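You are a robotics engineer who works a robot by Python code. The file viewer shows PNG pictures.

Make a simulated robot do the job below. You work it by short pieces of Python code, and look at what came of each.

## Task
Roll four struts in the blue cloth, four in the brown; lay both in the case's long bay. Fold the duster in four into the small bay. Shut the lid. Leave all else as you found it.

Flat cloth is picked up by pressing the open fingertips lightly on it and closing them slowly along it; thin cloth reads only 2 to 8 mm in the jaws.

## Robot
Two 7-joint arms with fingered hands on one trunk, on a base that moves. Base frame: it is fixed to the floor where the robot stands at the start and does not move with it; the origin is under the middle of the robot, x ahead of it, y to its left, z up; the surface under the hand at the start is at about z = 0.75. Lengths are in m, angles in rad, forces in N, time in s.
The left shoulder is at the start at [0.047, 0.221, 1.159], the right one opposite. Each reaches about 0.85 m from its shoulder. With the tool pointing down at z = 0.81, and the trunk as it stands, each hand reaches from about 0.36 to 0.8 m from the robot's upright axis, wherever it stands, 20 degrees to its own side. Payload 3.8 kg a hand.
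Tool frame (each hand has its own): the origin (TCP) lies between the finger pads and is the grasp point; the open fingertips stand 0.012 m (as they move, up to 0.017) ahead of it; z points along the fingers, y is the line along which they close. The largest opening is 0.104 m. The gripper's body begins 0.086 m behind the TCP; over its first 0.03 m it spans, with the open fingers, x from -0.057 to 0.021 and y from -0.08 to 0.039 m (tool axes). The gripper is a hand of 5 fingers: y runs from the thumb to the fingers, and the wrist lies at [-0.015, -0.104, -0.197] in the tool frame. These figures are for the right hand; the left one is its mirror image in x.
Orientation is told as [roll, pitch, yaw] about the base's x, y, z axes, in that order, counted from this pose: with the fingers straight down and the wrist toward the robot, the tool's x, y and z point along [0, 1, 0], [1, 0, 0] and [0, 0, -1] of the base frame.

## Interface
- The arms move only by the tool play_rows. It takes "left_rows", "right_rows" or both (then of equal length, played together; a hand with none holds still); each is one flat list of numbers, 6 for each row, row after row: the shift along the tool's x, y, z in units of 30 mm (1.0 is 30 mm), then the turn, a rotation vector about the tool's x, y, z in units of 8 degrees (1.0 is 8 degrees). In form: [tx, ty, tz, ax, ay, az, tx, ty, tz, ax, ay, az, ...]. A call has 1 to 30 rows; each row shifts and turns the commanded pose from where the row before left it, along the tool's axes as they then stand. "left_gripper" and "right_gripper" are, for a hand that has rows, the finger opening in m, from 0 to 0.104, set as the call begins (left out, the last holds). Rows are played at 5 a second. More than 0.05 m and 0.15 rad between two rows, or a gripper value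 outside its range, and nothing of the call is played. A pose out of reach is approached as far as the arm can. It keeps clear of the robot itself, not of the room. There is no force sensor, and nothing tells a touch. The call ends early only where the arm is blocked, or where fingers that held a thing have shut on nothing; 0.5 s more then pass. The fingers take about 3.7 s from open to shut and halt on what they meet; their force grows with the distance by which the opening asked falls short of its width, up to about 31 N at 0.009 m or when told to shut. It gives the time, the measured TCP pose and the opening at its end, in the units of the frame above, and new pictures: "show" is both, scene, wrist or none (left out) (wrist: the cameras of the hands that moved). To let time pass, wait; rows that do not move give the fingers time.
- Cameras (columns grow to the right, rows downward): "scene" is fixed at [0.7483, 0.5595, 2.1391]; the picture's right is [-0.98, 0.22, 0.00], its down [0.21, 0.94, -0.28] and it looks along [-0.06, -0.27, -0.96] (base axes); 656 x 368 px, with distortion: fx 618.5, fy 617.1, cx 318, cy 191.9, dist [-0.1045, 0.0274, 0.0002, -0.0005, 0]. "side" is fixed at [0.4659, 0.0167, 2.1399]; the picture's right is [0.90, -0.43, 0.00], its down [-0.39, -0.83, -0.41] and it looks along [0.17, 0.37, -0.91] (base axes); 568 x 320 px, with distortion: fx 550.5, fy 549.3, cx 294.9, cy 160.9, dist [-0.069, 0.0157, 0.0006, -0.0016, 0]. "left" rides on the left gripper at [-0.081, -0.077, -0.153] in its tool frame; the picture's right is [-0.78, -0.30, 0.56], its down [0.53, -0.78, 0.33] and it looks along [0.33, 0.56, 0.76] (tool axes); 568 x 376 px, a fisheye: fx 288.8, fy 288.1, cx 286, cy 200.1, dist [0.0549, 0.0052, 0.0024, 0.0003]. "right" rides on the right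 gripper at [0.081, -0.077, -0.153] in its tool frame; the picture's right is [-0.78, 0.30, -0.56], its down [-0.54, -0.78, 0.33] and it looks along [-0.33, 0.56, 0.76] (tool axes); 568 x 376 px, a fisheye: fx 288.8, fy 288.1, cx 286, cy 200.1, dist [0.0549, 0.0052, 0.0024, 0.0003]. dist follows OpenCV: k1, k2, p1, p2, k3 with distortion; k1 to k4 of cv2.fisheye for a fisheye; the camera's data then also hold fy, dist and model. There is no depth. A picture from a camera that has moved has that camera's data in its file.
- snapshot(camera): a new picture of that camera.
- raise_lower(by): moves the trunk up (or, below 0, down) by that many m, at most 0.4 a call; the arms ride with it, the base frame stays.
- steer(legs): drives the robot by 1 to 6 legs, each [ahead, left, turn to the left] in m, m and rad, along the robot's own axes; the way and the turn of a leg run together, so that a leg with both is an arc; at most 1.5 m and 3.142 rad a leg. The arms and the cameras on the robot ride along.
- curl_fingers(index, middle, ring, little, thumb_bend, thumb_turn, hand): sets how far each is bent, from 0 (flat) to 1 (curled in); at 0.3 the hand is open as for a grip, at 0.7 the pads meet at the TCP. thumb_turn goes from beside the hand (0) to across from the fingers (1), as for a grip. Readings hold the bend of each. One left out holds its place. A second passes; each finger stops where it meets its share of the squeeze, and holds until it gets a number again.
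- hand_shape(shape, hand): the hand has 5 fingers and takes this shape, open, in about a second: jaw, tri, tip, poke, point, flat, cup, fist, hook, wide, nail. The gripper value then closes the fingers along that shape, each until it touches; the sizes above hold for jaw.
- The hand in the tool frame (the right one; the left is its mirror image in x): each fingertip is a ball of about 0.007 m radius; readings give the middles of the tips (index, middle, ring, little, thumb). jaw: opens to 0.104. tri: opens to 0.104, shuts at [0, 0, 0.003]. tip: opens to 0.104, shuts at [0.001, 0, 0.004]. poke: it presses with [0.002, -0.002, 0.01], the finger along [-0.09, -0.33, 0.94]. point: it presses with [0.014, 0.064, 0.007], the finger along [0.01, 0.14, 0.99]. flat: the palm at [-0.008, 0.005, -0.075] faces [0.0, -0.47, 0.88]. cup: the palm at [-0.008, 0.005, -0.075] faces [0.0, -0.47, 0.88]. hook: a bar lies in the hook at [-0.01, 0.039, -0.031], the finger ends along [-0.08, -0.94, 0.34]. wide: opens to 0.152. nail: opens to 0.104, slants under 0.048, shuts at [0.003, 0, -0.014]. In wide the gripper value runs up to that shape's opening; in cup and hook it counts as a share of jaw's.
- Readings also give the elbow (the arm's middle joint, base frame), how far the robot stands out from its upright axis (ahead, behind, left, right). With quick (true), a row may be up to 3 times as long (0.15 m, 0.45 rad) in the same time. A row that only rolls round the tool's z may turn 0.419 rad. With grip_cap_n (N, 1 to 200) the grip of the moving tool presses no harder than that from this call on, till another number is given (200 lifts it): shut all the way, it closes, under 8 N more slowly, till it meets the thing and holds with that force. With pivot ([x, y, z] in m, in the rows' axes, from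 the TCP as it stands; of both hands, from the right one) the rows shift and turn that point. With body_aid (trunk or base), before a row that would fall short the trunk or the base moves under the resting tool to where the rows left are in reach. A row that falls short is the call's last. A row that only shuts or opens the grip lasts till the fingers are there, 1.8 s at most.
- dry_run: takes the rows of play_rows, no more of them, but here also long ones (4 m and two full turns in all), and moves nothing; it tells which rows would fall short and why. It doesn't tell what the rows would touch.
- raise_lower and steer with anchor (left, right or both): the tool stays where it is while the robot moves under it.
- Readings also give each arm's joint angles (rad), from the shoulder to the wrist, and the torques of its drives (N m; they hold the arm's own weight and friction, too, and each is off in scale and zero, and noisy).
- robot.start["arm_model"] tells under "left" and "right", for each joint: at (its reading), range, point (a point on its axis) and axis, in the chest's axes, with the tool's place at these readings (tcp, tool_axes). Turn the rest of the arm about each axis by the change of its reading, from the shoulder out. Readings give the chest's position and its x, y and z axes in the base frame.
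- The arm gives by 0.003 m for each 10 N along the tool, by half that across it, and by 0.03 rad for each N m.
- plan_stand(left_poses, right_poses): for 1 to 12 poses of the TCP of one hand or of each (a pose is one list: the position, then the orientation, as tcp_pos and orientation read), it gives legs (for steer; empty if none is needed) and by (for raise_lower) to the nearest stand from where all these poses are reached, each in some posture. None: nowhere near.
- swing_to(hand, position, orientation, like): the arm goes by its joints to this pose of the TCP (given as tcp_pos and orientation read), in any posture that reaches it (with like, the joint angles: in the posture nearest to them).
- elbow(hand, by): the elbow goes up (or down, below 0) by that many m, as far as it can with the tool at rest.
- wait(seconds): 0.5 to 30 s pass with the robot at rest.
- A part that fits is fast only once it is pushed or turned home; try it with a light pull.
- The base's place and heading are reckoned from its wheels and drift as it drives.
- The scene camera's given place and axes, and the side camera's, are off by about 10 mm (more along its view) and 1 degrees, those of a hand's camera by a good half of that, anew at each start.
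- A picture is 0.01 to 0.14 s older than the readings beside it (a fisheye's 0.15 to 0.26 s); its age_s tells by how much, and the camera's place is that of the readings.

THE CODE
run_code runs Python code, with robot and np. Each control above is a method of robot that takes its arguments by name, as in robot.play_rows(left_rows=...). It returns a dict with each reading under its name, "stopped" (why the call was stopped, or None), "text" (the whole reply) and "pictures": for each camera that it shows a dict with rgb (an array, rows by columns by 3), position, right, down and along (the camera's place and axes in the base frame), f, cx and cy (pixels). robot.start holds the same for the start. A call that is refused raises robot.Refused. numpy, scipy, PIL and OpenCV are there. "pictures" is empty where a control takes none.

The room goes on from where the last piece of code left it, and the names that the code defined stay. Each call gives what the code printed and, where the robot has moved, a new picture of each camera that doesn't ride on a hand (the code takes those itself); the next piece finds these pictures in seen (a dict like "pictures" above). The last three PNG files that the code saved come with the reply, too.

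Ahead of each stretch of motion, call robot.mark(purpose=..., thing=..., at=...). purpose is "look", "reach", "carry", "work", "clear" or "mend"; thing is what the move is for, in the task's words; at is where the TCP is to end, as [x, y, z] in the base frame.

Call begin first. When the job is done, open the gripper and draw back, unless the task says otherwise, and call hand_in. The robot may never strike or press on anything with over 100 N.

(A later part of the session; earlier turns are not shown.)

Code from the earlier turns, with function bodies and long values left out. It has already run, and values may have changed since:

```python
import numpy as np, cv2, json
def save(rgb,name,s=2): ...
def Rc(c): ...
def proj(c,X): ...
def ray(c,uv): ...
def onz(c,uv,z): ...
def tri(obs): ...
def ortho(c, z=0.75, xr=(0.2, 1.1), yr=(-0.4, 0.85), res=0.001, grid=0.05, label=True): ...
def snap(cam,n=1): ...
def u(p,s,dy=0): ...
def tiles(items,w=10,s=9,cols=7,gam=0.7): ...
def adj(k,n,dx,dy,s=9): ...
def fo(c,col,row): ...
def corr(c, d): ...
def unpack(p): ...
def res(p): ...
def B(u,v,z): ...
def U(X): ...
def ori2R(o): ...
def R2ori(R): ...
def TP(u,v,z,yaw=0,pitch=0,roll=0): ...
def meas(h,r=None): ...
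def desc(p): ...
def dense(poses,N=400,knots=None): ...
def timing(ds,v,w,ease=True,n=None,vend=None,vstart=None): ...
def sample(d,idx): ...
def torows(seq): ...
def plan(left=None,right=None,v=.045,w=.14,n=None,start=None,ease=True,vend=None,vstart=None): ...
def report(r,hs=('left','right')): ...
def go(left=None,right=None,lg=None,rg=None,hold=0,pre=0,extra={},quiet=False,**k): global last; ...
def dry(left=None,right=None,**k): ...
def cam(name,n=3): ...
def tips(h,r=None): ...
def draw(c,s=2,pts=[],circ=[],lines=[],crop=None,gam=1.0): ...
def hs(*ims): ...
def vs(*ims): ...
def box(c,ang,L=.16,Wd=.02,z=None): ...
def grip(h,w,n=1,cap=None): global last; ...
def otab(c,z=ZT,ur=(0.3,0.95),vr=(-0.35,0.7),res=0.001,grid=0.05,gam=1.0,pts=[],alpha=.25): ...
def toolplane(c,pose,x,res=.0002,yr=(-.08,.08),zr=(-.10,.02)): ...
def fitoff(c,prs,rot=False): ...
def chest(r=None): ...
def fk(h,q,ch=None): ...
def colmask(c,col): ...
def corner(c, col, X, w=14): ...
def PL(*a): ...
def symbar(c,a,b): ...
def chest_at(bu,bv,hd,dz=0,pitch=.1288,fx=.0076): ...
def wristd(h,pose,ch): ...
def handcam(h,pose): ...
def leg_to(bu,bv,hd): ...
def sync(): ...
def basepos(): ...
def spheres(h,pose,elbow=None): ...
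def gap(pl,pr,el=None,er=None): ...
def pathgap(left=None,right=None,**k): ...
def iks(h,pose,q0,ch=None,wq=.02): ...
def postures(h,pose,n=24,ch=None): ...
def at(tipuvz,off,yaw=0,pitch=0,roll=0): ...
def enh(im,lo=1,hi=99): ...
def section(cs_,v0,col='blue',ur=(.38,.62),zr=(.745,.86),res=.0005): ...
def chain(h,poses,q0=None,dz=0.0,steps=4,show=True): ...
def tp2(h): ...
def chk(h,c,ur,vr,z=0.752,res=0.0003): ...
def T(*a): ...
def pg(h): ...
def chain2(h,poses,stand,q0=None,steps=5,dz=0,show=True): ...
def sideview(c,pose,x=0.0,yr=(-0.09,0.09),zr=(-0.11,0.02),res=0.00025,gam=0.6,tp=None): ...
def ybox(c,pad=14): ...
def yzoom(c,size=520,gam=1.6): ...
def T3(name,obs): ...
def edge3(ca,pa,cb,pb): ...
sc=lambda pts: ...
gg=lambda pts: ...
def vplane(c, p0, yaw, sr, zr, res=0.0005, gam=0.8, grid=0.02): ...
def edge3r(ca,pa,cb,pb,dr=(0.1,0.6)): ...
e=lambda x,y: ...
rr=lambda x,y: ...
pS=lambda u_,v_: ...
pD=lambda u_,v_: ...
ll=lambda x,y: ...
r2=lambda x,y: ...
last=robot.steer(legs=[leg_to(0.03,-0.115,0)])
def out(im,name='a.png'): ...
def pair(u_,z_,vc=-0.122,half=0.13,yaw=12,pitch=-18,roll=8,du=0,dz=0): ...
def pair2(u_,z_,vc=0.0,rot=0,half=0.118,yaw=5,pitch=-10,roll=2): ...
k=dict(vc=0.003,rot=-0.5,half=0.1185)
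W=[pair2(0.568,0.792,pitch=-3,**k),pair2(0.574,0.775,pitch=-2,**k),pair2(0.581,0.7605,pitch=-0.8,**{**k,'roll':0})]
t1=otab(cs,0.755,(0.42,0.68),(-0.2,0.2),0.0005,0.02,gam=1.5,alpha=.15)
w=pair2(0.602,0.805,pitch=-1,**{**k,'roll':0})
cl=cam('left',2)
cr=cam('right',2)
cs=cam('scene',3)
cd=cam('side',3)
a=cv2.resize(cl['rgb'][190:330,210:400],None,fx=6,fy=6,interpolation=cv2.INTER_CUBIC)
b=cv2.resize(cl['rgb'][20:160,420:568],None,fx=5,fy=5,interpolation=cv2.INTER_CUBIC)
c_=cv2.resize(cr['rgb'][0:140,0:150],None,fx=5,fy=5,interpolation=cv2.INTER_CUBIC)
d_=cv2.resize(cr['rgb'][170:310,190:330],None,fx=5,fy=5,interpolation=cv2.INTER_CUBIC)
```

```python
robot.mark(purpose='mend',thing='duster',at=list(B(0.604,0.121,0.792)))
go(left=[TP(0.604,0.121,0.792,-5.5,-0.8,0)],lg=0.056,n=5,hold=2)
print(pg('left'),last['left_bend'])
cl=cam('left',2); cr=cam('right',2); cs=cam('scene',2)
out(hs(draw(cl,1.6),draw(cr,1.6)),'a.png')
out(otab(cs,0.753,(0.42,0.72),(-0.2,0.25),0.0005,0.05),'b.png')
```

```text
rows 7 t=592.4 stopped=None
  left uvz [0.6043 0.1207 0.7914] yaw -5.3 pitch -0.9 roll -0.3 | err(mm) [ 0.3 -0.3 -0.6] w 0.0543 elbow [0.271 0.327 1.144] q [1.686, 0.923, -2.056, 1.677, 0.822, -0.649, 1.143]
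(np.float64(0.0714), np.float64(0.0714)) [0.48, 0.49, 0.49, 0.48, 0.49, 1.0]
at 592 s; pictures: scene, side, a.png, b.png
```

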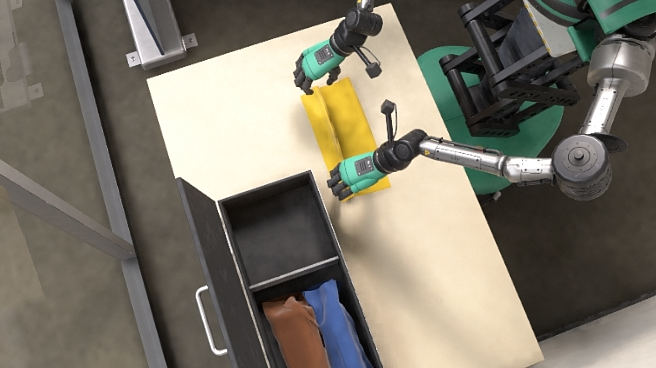

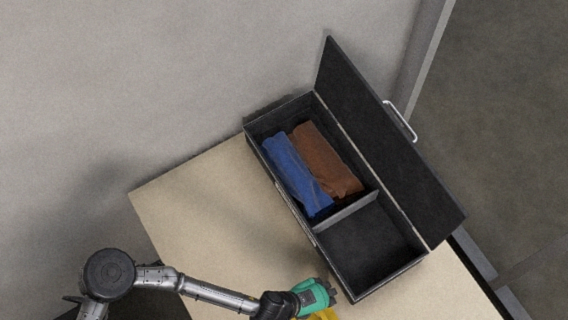

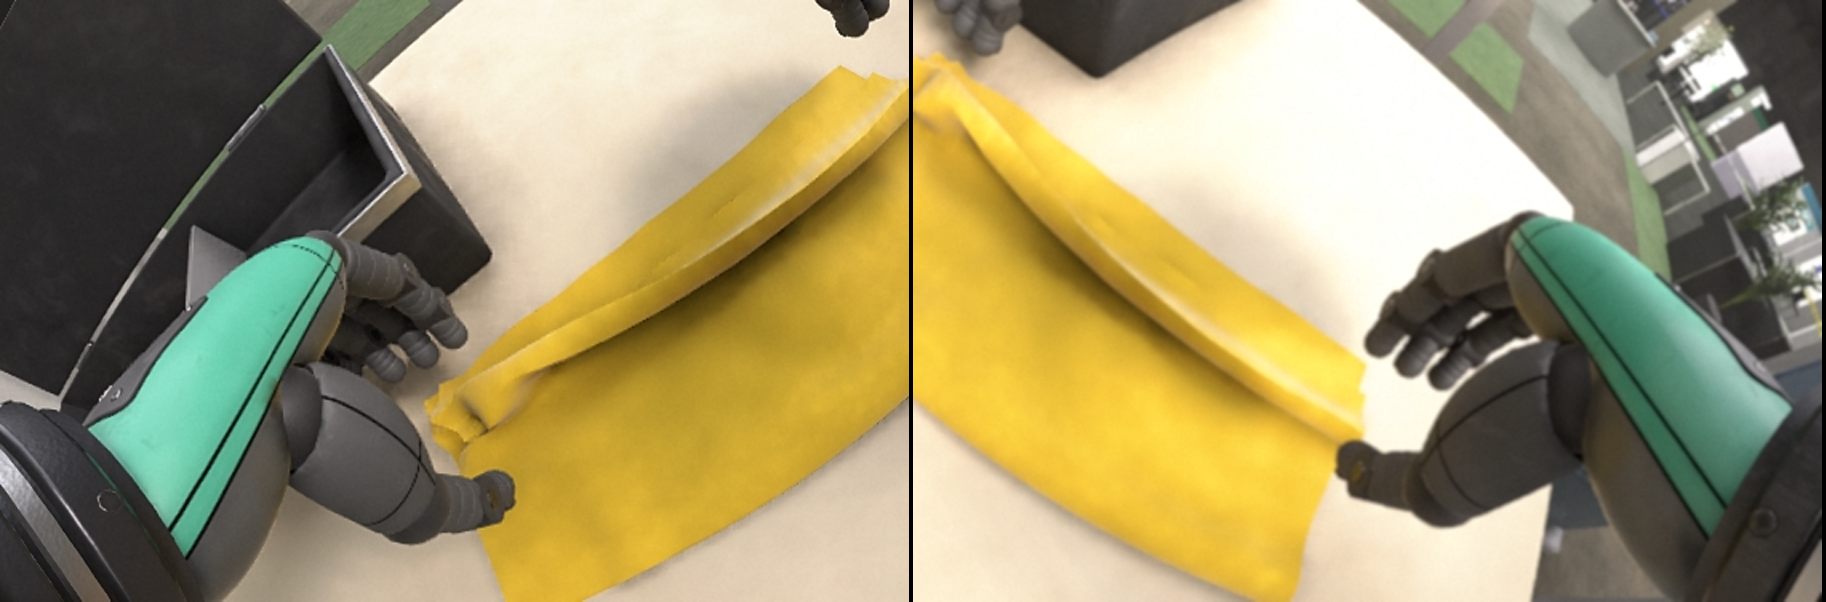

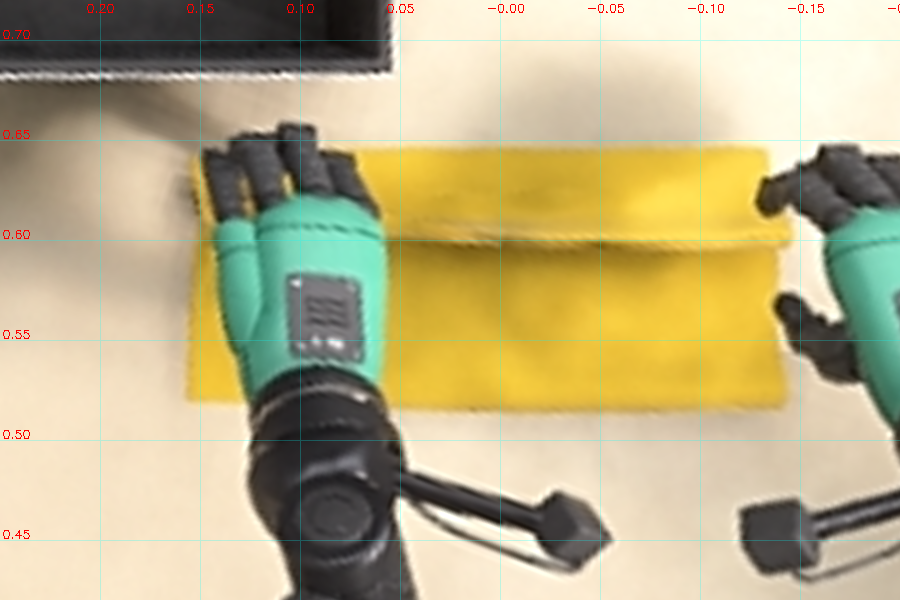

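```python
cl=cam('left',4); cr=cam('right',4)
out(hs(draw(cl,7,crop=(240,190,380,320)),draw(cr,9,crop=(0,15,90,115))),'a.png')
out(vs(otab(cl,0.756,(0.50,0.68),(-0.16,0.18),0.00025,0.01,alpha=.15),otab(cr,0.756,(0.50,0.68),(-0.16,0.18),0.00025,0.01,alpha=.15)),'b.png')
print(U(cl['position']),U(cr['position']))
```

```text
[0.5167 0.0494 0.9463] [ 0.517  -0.0418  0.9499]
at 592 s; pictures: a.png, b.png
```

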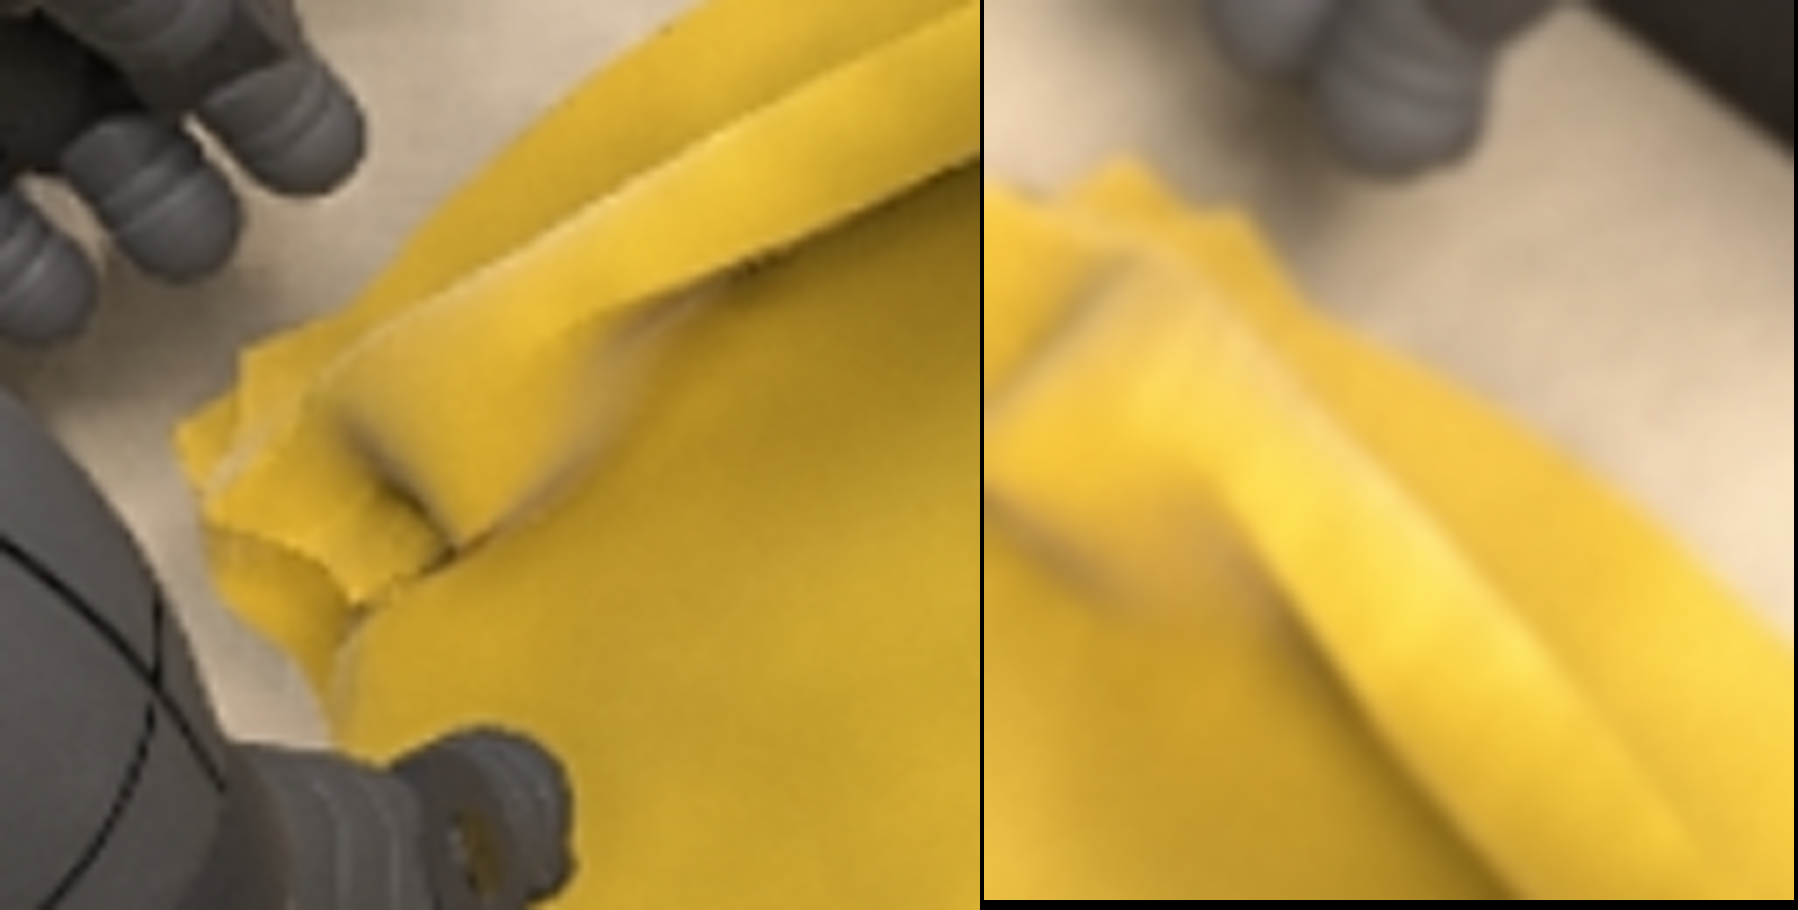

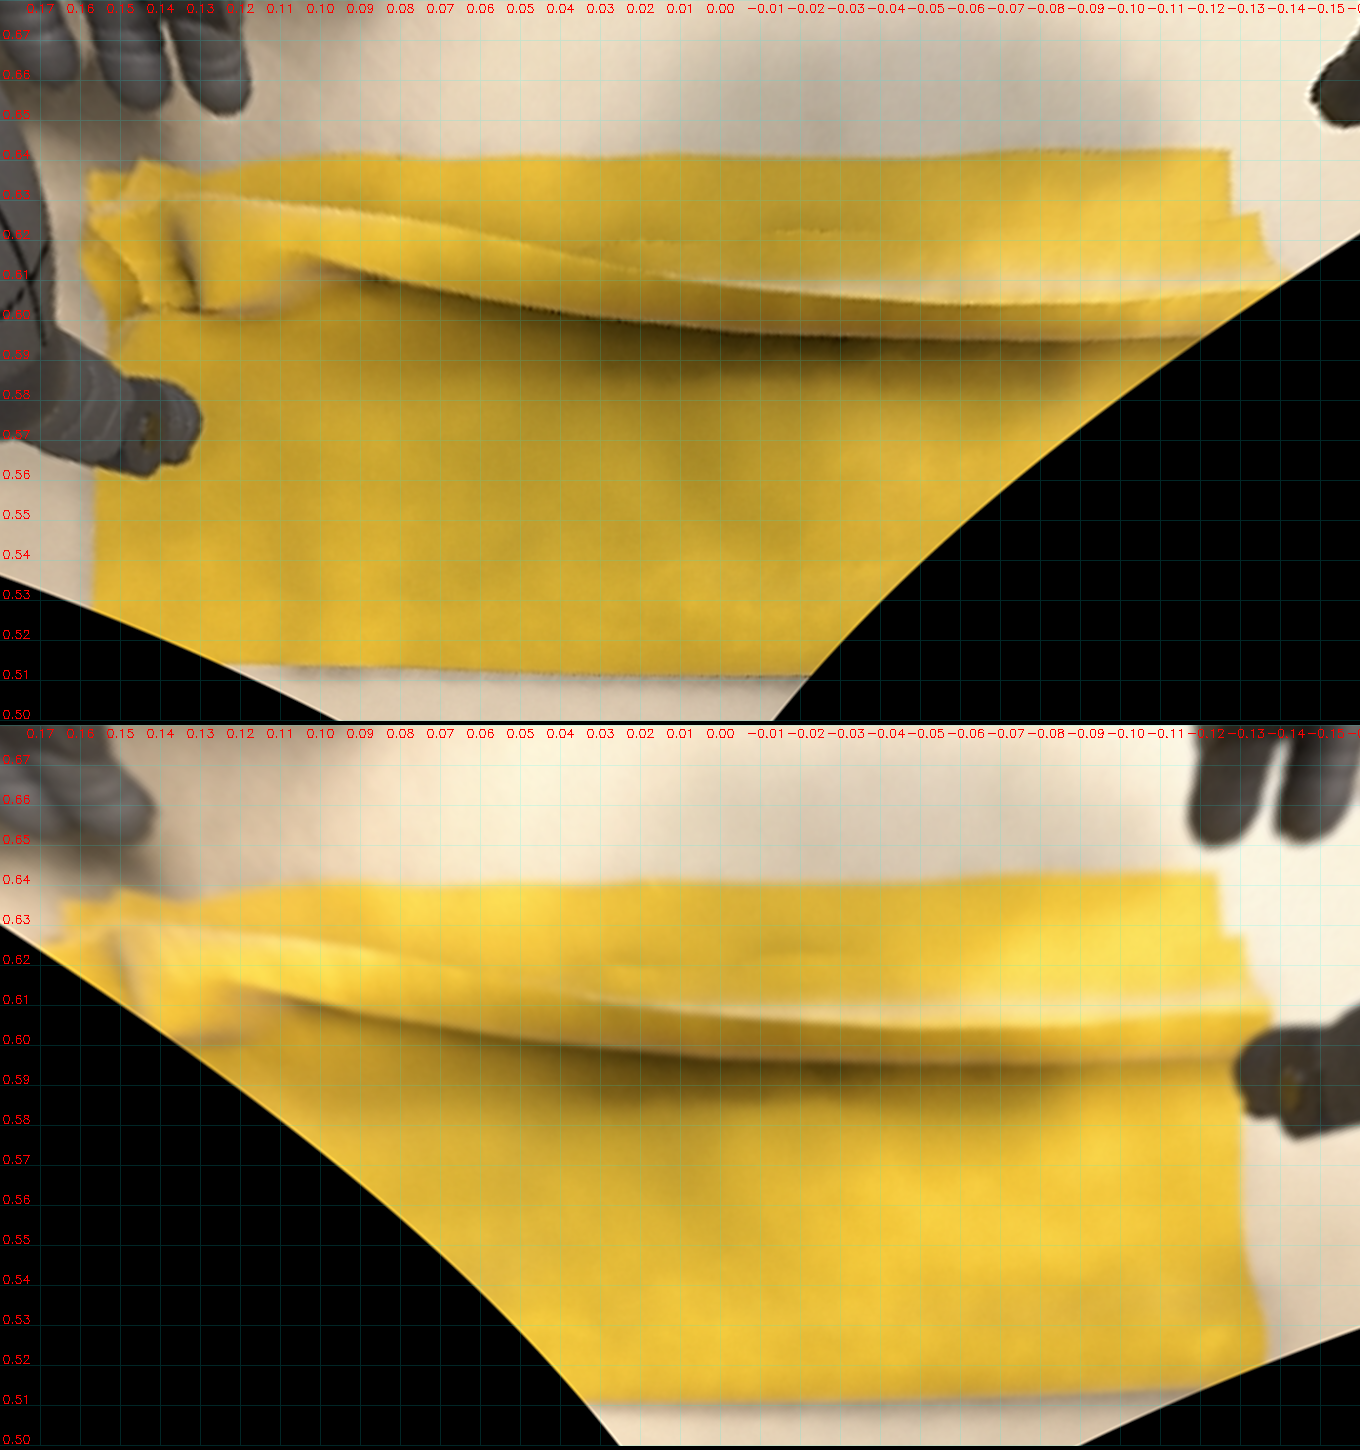

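```python
print(last['left_fingertips'],last['right_fingertips'])
def tipsat(h,P,f=None):
    f=np.array(last[h+'_fingertips']) if f is None else f
    return np.array([U(P[0]+P[1]@t) for t in f])
fr=np.array(last['right_fingertips']); fl=fr*[-1,1,1]
for yaw,roll in((3,6),(5,6),(8,6),(5,8)):
    L=TP(0.598,0.102,0.762,-yaw,-2,-roll); R=TP(0.587,-0.098,0.762,yaw,-2,roll)
    print(yaw,roll,'gap',pathgap(left=[L],right=[R]))
    print(np.round(tipsat('left',L,fl),4).tolist()); print(np.round(tipsat('right',R,fr),4).tolist())
```

```text
[[-0.0058, 0.035, 0.0037], [0.011, 0.035, 0.004], [0.0278, 0.0352, 0.0], [0.0436, 0.0379, -0.0122], [-0.0003, -0.0364, 0.0022]] [[0.0063, 0.0254, 0.0036], [-0.0112, 0.0249, 0.0037], [-0.0274, 0.0262, 0.0009], [-0.0425, 0.028, -0.0121], [0.0, -0.0258, 0.003]]
3 6 gap ((0.028, (12, 12)), 3)
[[0.6231, 0.094, 0.76], [0.6236, 0.1114, 0.758], [0.6257, 0.1277, 0.7592], [0.628, 0.144, 0.7706], [0.5723, 0.103, 0.7581]]
[[0.6121, -0.09, 0.76], [0.6126, -0.1074, 0.758], [0.6147, -0.1237, 0.7592], [0.617, -0.14, 0.7706], [0.5613, -0.099, 0.7581]]
5 6 gap ((0.034, (12, 12)), 3)
[[0.6228, 0.0932, 0.76], [0.6239, 0.1105, 0.758], [0.6266, 0.1268, 0.7592], [0.6294, 0.143, 0.7706], [0.5724, 0.1039, 0.7581]]
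[[0.6118, -0.0892, 0.76], [0.6129, -0.1065, 0.758], [0.6156, -0.1228, 0.7592], [0.6184, -0.139, 0.7706], [0.5614, -0.0999, 0.7581]]
8 6 gap ((0.038, (12, 12)), 0)
[[0.6223, 0.0919, 0.76], [0.6243, 0.1092, 0.758], [0.6278, 0.1252, 0.7592], [0.6315, 0.1413, 0.7706], [0.5725, 0.1053, 0.7581]]
[[0.6113, -0.0879, 0.76], [0.6133, -0.1052, 0.758], [0.6168, -0.1212, 0.7592], [0.6205, -0.1373, 0.7706], [0.5615, -0.1013, 0.7581]]
5 8 gap ((0.038, (12, 12)), 0)
[[0.6228, 0.0931, 0.7602], [0.6239, 0.1104, 0.7576], [0.6266, 0.1266, 0.7582], [0.6295, 0.1432, 0.769], [0.5724, 0.1038, 0.7581]]
[[0.6118, -0.0891, 0.7602], [0.6129, -0.1064, 0.7576], [0.6156, -0.1226, 0.7582], [0.6185, -0.1392, 0.769], [0.5614, -0.0998, 0.7581]]
at 592 s; pictures: none, as the robot has not moved
```

```python
robot.mark(purpose='mend',thing='duster',at=list(B(0.598,0.102,0.762)))
go(left=[TP(0.601,0.102,0.780,-3,-2,-6)],right=[TP(0.590,-0.098,0.780,3,-2,6)],lg=0.036,n=6,hold=1)
cl=cam('left',2); cr=cam('right',2)
print(np.round(tipsat('left',meas('left')),4).tolist()); print(np.round(tipsat('right',meas('right')),4).tolist())
out(hs(draw(cl,1.6),draw(cr,1.6)),'a.png')
out(hs(chk('left',cl,(0.53,0.67),(0.02,0.18),z=0.758),chk('right',cr,(0.53,0.67),(-0.16,0.0),z=0.758)),'b.png')
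```

```text
rows 7 t=594.1 stopped=None
  left uvz [0.6014 0.1013 0.7789] yaw -3.0 pitch -1.9 roll -5.8 | err(mm) [ 0.4 -0.7 -1.1] w 0.0363 elbow [0.271 0.326 1.131] q [1.613, 0.922, -2.014, 1.674, 0.752, -0.599, 1.269]
  right uvz [ 0.5901 -0.0967  0.7798] yaw 2.9 pitch -2.1 roll 5.9 | err(mm) [ 0.1  1.3 -0.2] w 0.0366 elbow [ 0.345 -0.417  1.08 ] q [1.429, 0.389, -1.785, 1.532, 0.611, -0.986, 1.517]
[[0.6257, 0.0942, 0.7772], [0.6273, 0.11, 0.7751], [0.6295, 0.1275, 0.7771], [0.6304, 0.1448, 0.7873], [0.5764, 0.102, 0.7745]]
[[0.6152, -0.0888, 0.7778], [0.6157, -0.1062, 0.7759], [0.6177, -0.1225, 0.777], [0.62, -0.1388, 0.7885], [0.5644, -0.0977, 0.7759]]
at 594 s; pictures: scene, side, a.png, b.png
```

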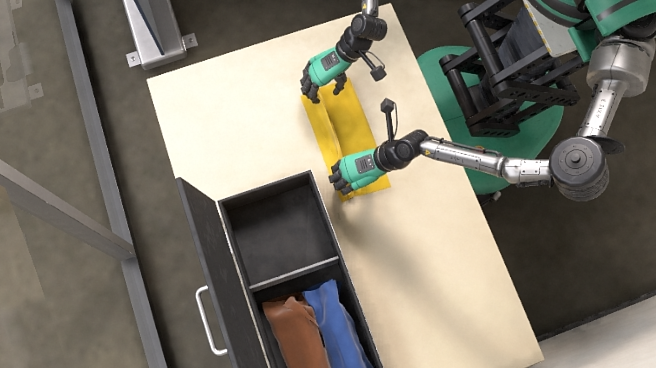

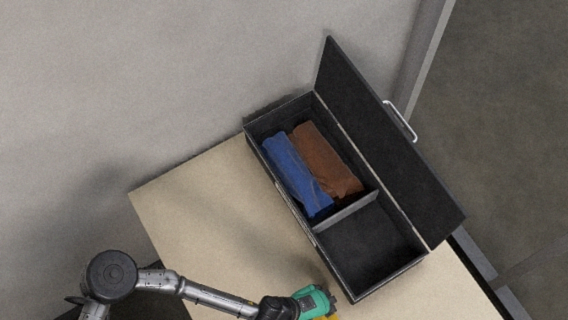

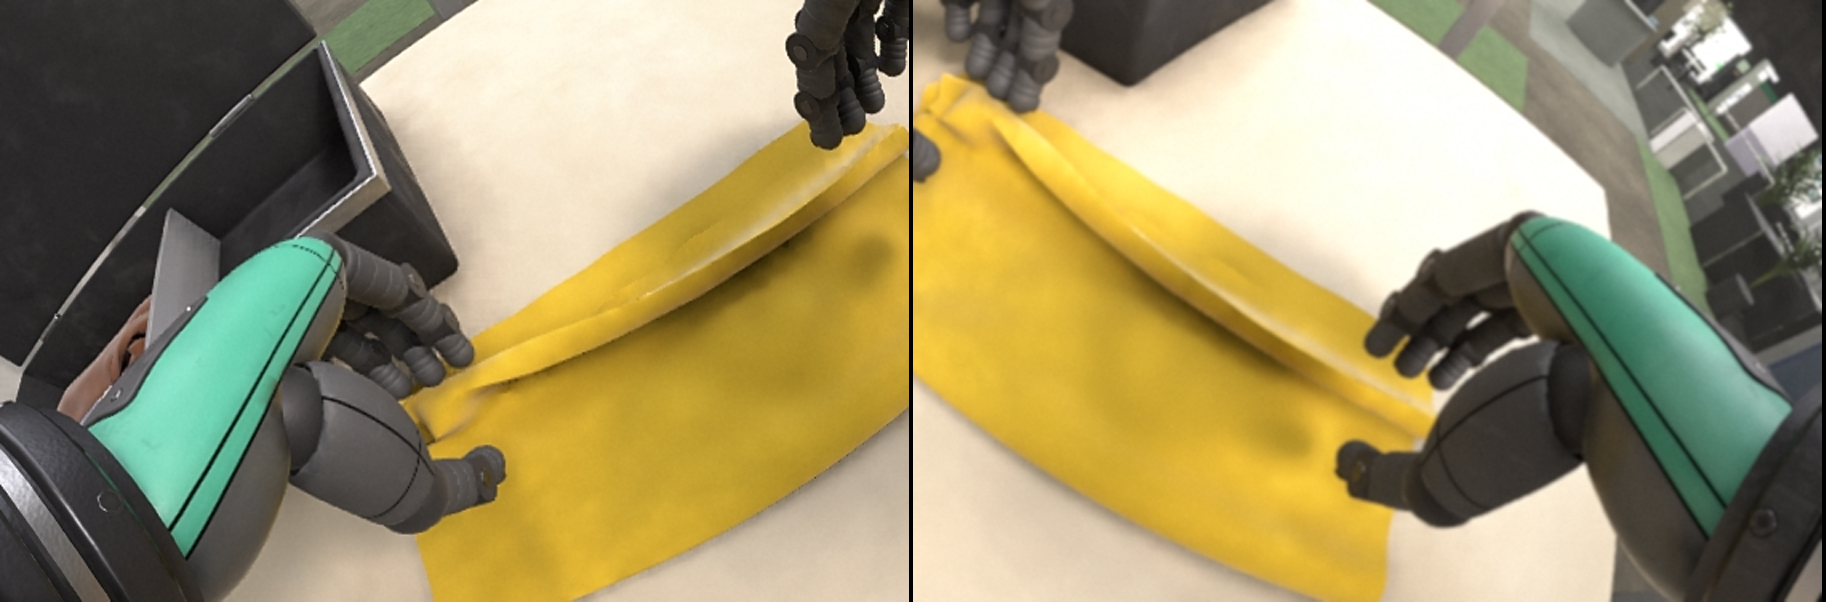

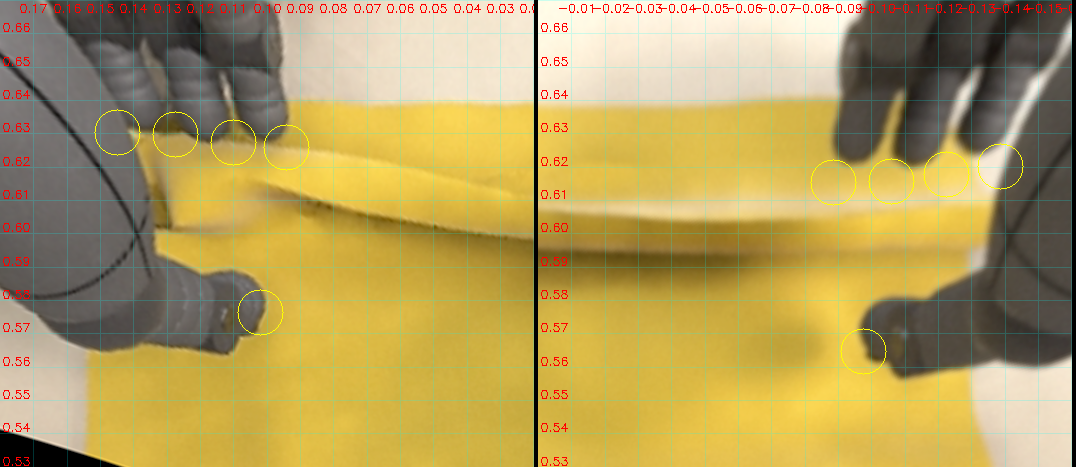

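```python
go(left=[TP(0.597,0.102,0.762,-3,-2,-6)],right=[TP(0.586,-0.098,0.761,3,-2,6)],n=4,hold=1)
cl=cam('left',2); cr=cam('right',2)
print(np.round(tipsat('left',meas('left')),4).tolist()); print(np.round(tipsat('right',meas('right')),4).tolist())
out(hs(draw(cl,1.6),draw(cr,1.6)),'a.png')
out(hs(draw(cl,5,crop=(220,170,400,330)),draw(cr,5,crop=(200,170,380,330))),'b.png')
```

```text
rows 5 t=595.6 stopped=None
  left uvz [0.5971 0.1018 0.7617] yaw -3.0 pitch -1.9 roll -5.8 | err(mm) [ 0.1 -0.2 -0.3] w 0.0366 elbow [0.274 0.323 1.125] q [1.595, 0.908, -2.039, 1.66, 0.696, -0.576, 1.326]
  right uvz [ 0.5866 -0.0969  0.7611] yaw 2.9 pitch -2.1 roll 5.9 | err(mm) [0.6 1.1 0.1] w 0.0366 elbow [ 0.343 -0.415  1.069] q [1.398, 0.38, -1.794, 1.513, 0.572, -0.97, 1.538]
[[0.6215, 0.0946, 0.76], [0.6231, 0.1104, 0.7579], [0.6252, 0.1279, 0.7599], [0.6261, 0.1452, 0.7701], [0.5721, 0.1025, 0.7573]]
[[0.6117, -0.089, 0.7591], [0.6121, -0.1064, 0.7572], [0.6142, -0.1227, 0.7583], [0.6164, -0.139, 0.7698], [0.5609, -0.0979, 0.7572]]
at 596 s; pictures: scene, side, a.png, b.png
```

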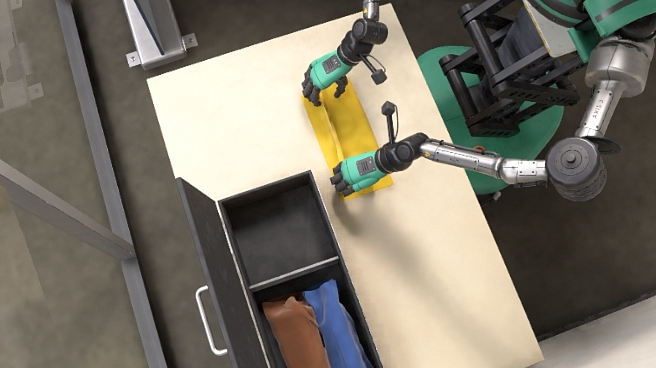

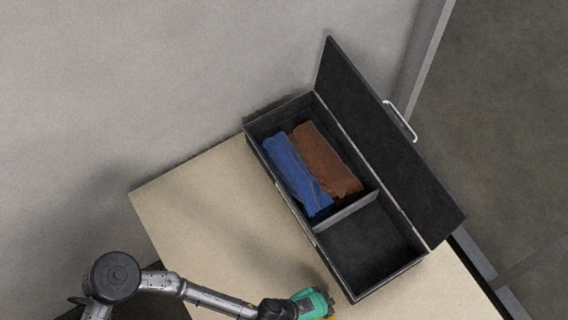

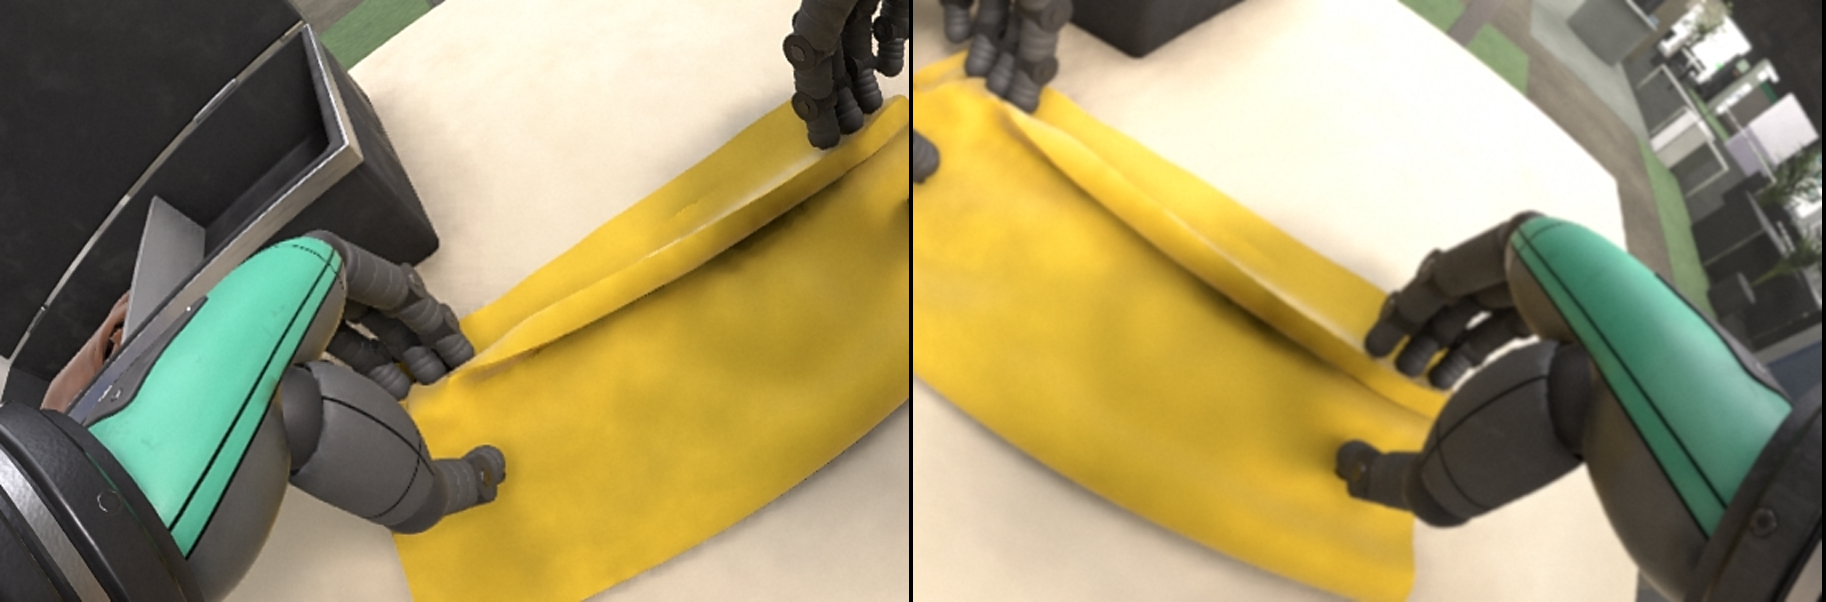

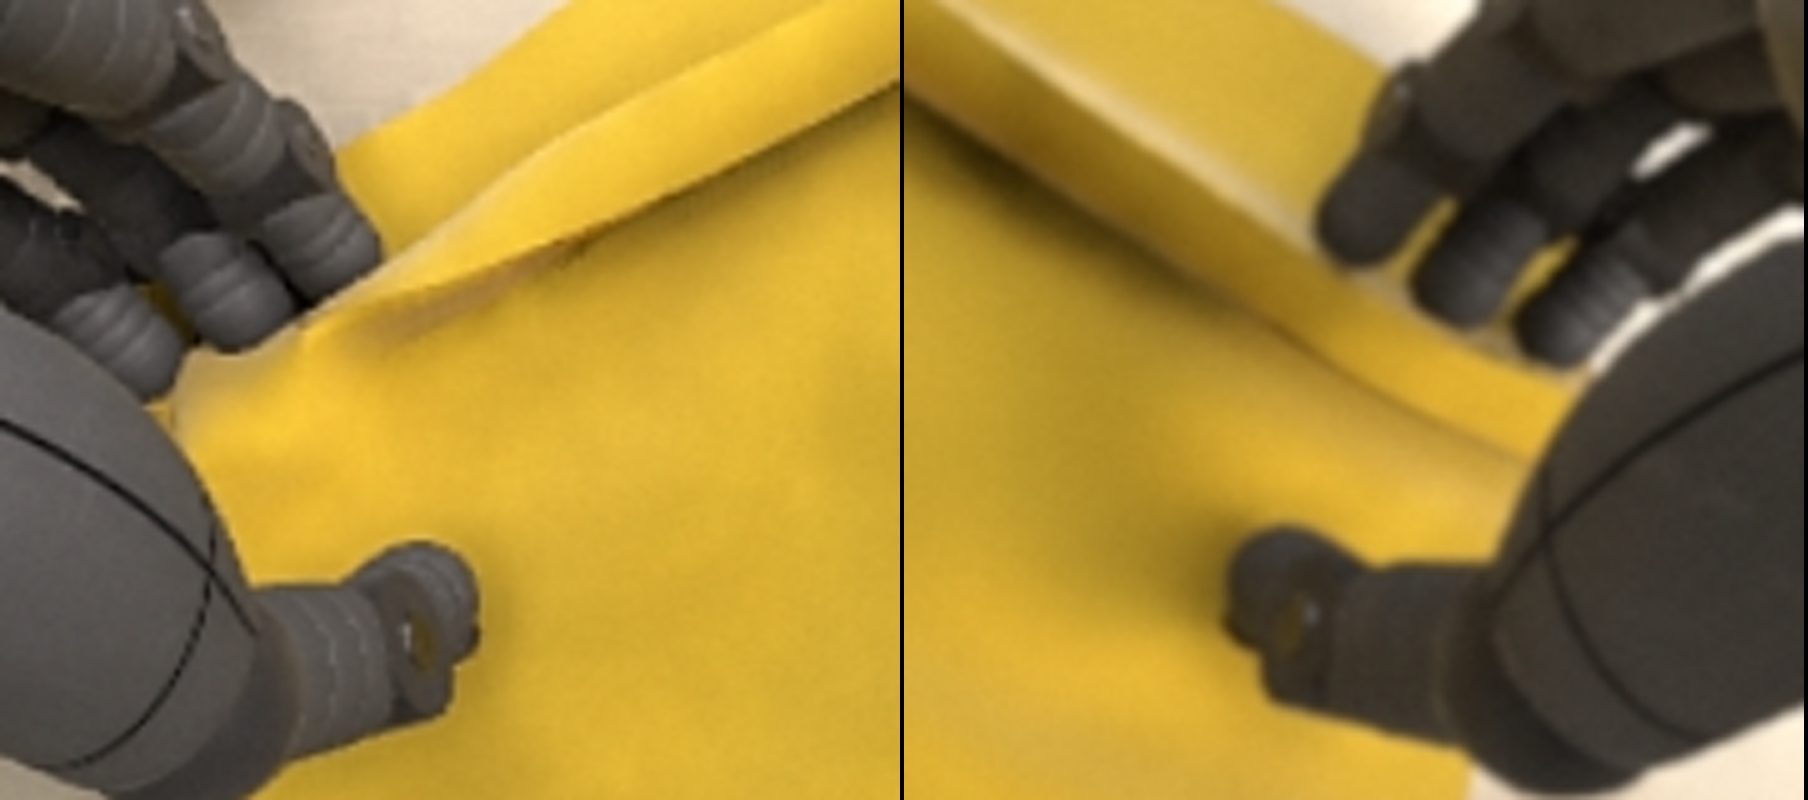

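```python
go(left=[TP(0.597,0.103,0.7595,-3,-1.2,-6),TP(0.597,0.104,0.759,-3,-0.8,-6)],right=[TP(0.586,-0.099,0.759,3,-1.2,6),TP(0.586,-0.100,0.7585,3,-0.6,6)],lg=0.076,rg=0.076,n=5,hold=3)
cl=cam('left',2); cr=cam('right',2); cs=cam('scene',2)
print(np.round(tipsat('left',meas('left')),4).tolist()); print(np.round(tipsat('right',meas('right')),4).tolist())
out(hs(draw(cl,1.6),draw(cr,1.6)),'a.png')
out(vs(otab(cl,0.756,(0.48,0.68),(-0.16,0.18),0.0003,0.01,alpha=.15),otab(cr,0.756,(0.48,0.68),(-0.16,0.18),0.0003,0.01,alpha=.15)),'b.png')
```

```text
rows 8 t=597.7 stopped=None
  left uvz [0.5973 0.1029 0.7611] yaw -3.1 pitch -1.0 roll -6.0 | err(mm) [ 0.3 -1.1  2.1] w 0.0741 elbow [0.275 0.321 1.126] q [1.604, 0.901, -2.047, 1.644, 0.744, -0.567, 1.293]
  right uvz [ 0.5864 -0.0981  0.7599] yaw 3.1 pitch -0.9 roll 5.9 | err(mm) [0.4 1.9 1.4] w 0.0747 elbow [ 0.343 -0.415  1.069] q [1.398, 0.379, -1.789, 1.497, 0.607, -0.962, 1.508]
[[0.6411, 0.0941, 0.759], [0.6423, 0.1105, 0.7563], [0.6448, 0.1276, 0.7579], [0.6462, 0.1444, 0.7723], [0.5524, 0.1048, 0.7573]]
[[0.6309, -0.0894, 0.7567], [0.632, -0.107, 0.7554], [0.6331, -0.1224, 0.7584], [0.6359, -0.1392, 0.77], [0.5418, -0.1004, 0.757]]
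at 598 s; pictures: scene, side, a.png, b.png
```

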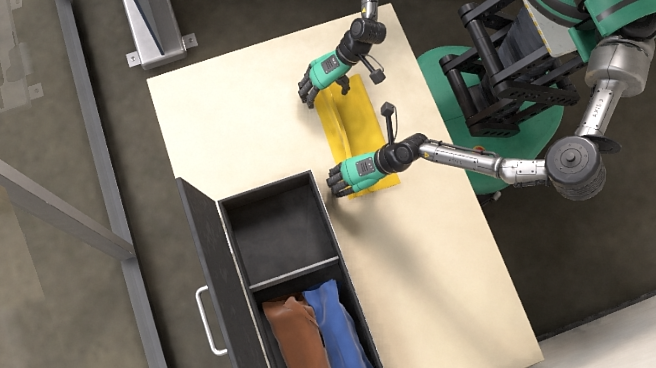

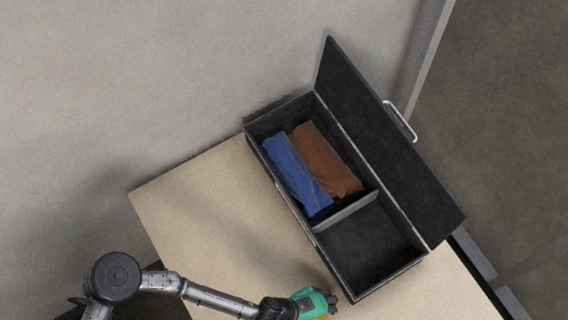

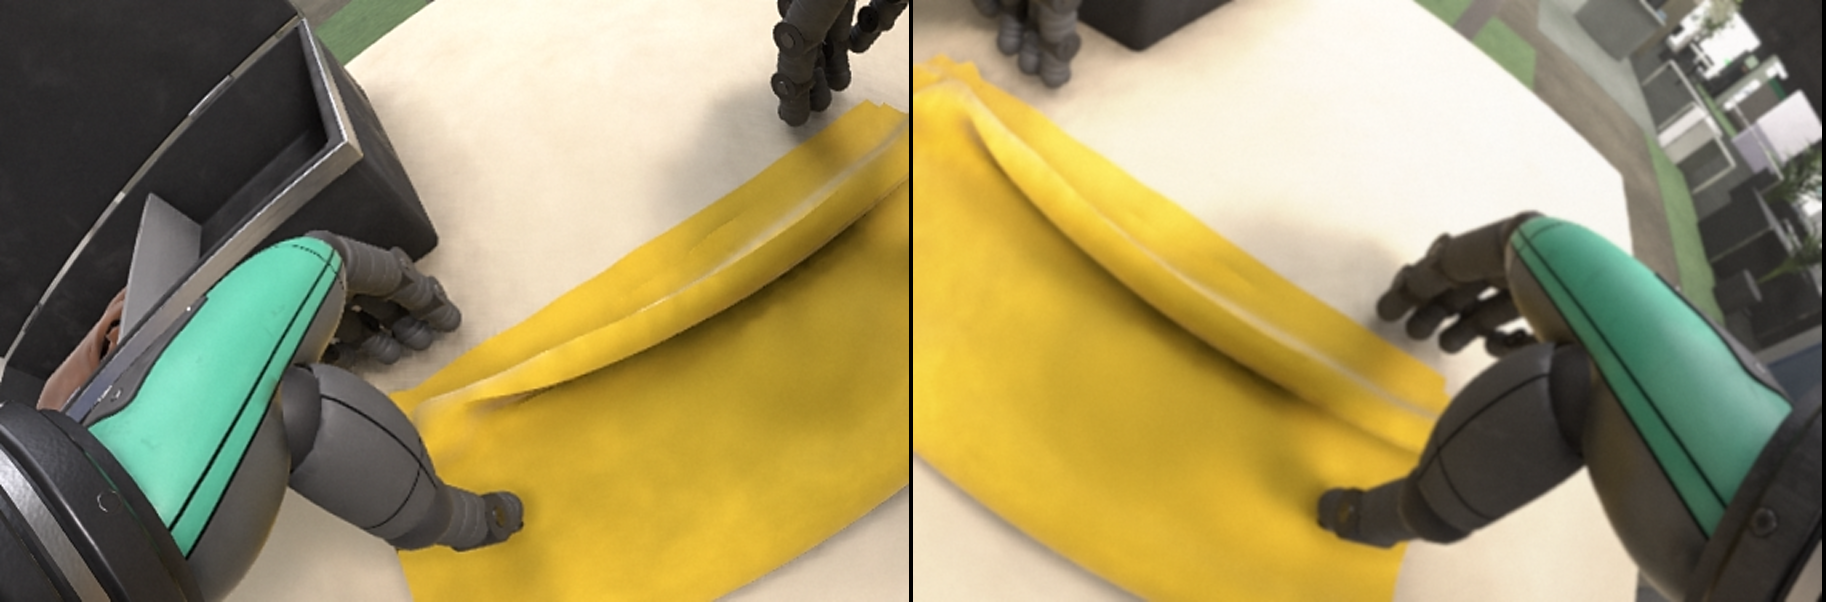

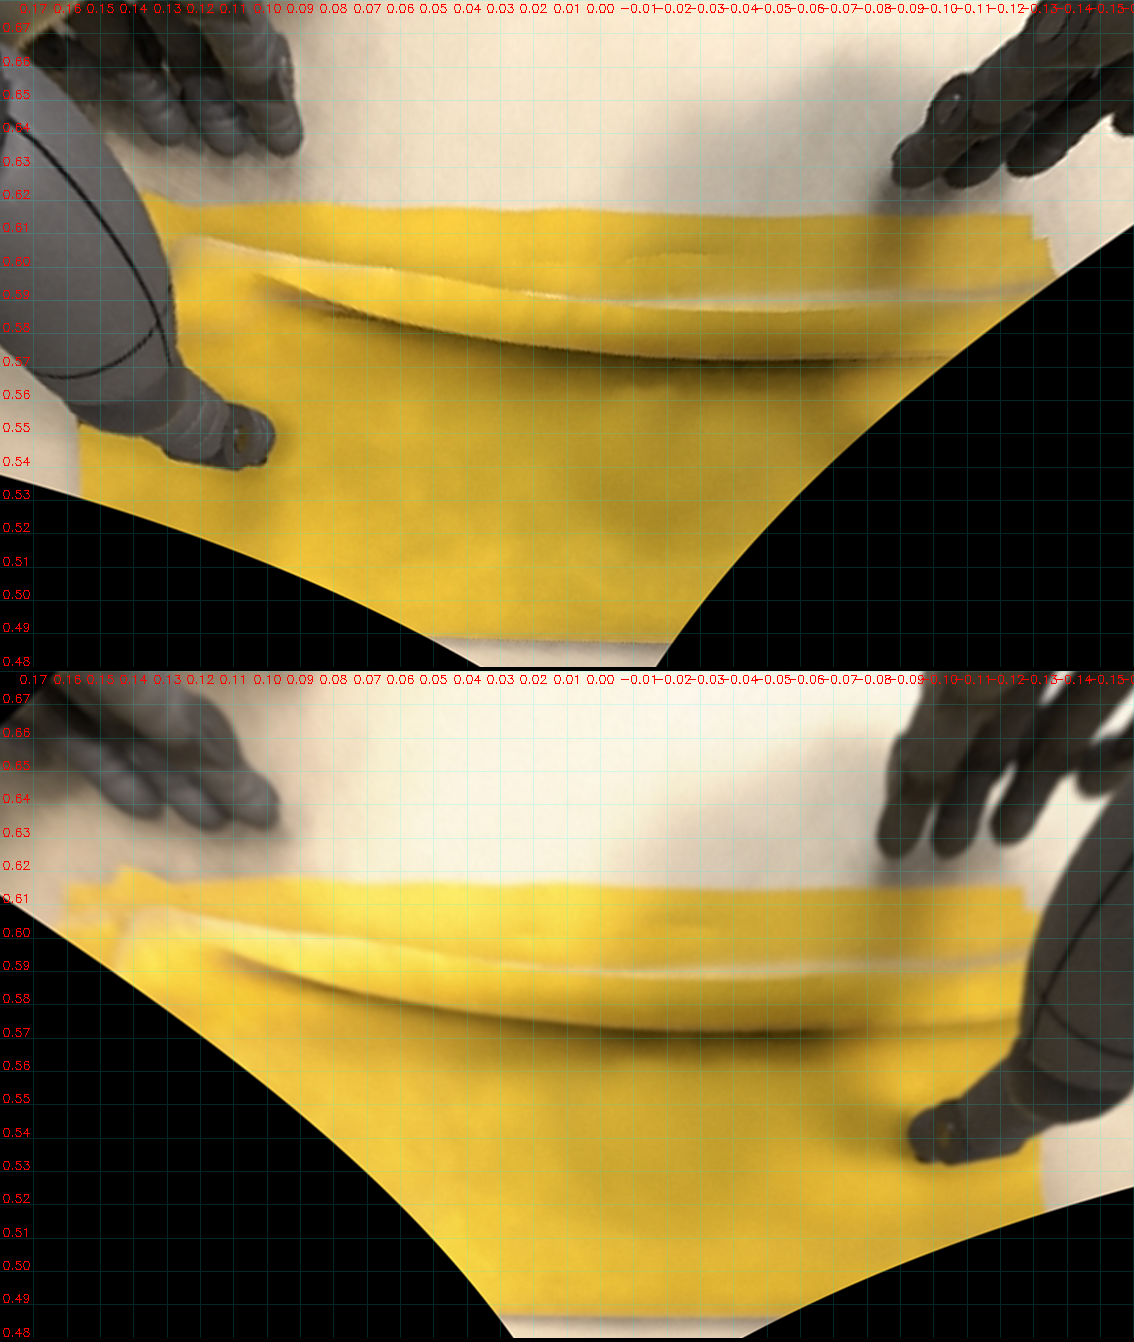

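```python
go(left=[TP(0.594,0.103,0.774,-3,-0.8,-6),TP(0.577,0.100,0.775,-3,-0.8,-6),TP(0.5735,0.099,0.7585,-3,-0.6,-6)],
   right=[TP(0.583,-0.100,0.774,3,-0.6,6),TP(0.565,-0.101,0.775,3,-0.6,6),TP(0.5605,-0.101,0.7575,3,-0.6,6)],lg=0.054,rg=0.054,n=8,hold=1)
cl=cam('left',2); cr=cam('right',2)
print(np.round(tipsat('left',meas('left')),4).tolist()); print(np.round(tipsat('right',meas('right')),4).tolist())
out(hs(draw(cl,1.6),draw(cr,1.6)),'a.png')
out(hs(draw(cl,5,crop=(220,170,400,330)),draw(cr,5,crop=(200,170,380,330))),'b.png')
```

```text
rows 9 t=599.7 stopped=None
  left uvz [0.5746 0.0985 0.7615] yaw -3.0 pitch -1.3 roll -5.9 | err(mm) [ 1.1 -0.5  3. ] w 0.0537 elbow [0.262 0.332 1.124] q [1.576, 0.953, -2.025, 1.74, 0.653, -0.613, 1.353]
  right uvz [ 0.5615 -0.0995  0.7609] yaw 2.9 pitch -1.1 roll 5.9 | err(mm) [1.  1.5 3.4] w 0.0534 elbow [ 0.339 -0.424  1.07 ] q [1.396, 0.415, -1.806, 1.602, 0.559, -1.012, 1.574]
[[0.6083, 0.0906, 0.7588], [0.6098, 0.1071, 0.757], [0.6099, 0.1245, 0.7586], [0.6121, 0.1401, 0.7716], [0.5392, 0.0998, 0.7575]]
[[0.595, -0.091, 0.7584], [0.5955, -0.1084, 0.7562], [0.5984, -0.1247, 0.7588], [0.6007, -0.1413, 0.7689], [0.5255, -0.1007, 0.7569]]
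at 600 s; pictures: scene, side, a.png, b.png
```

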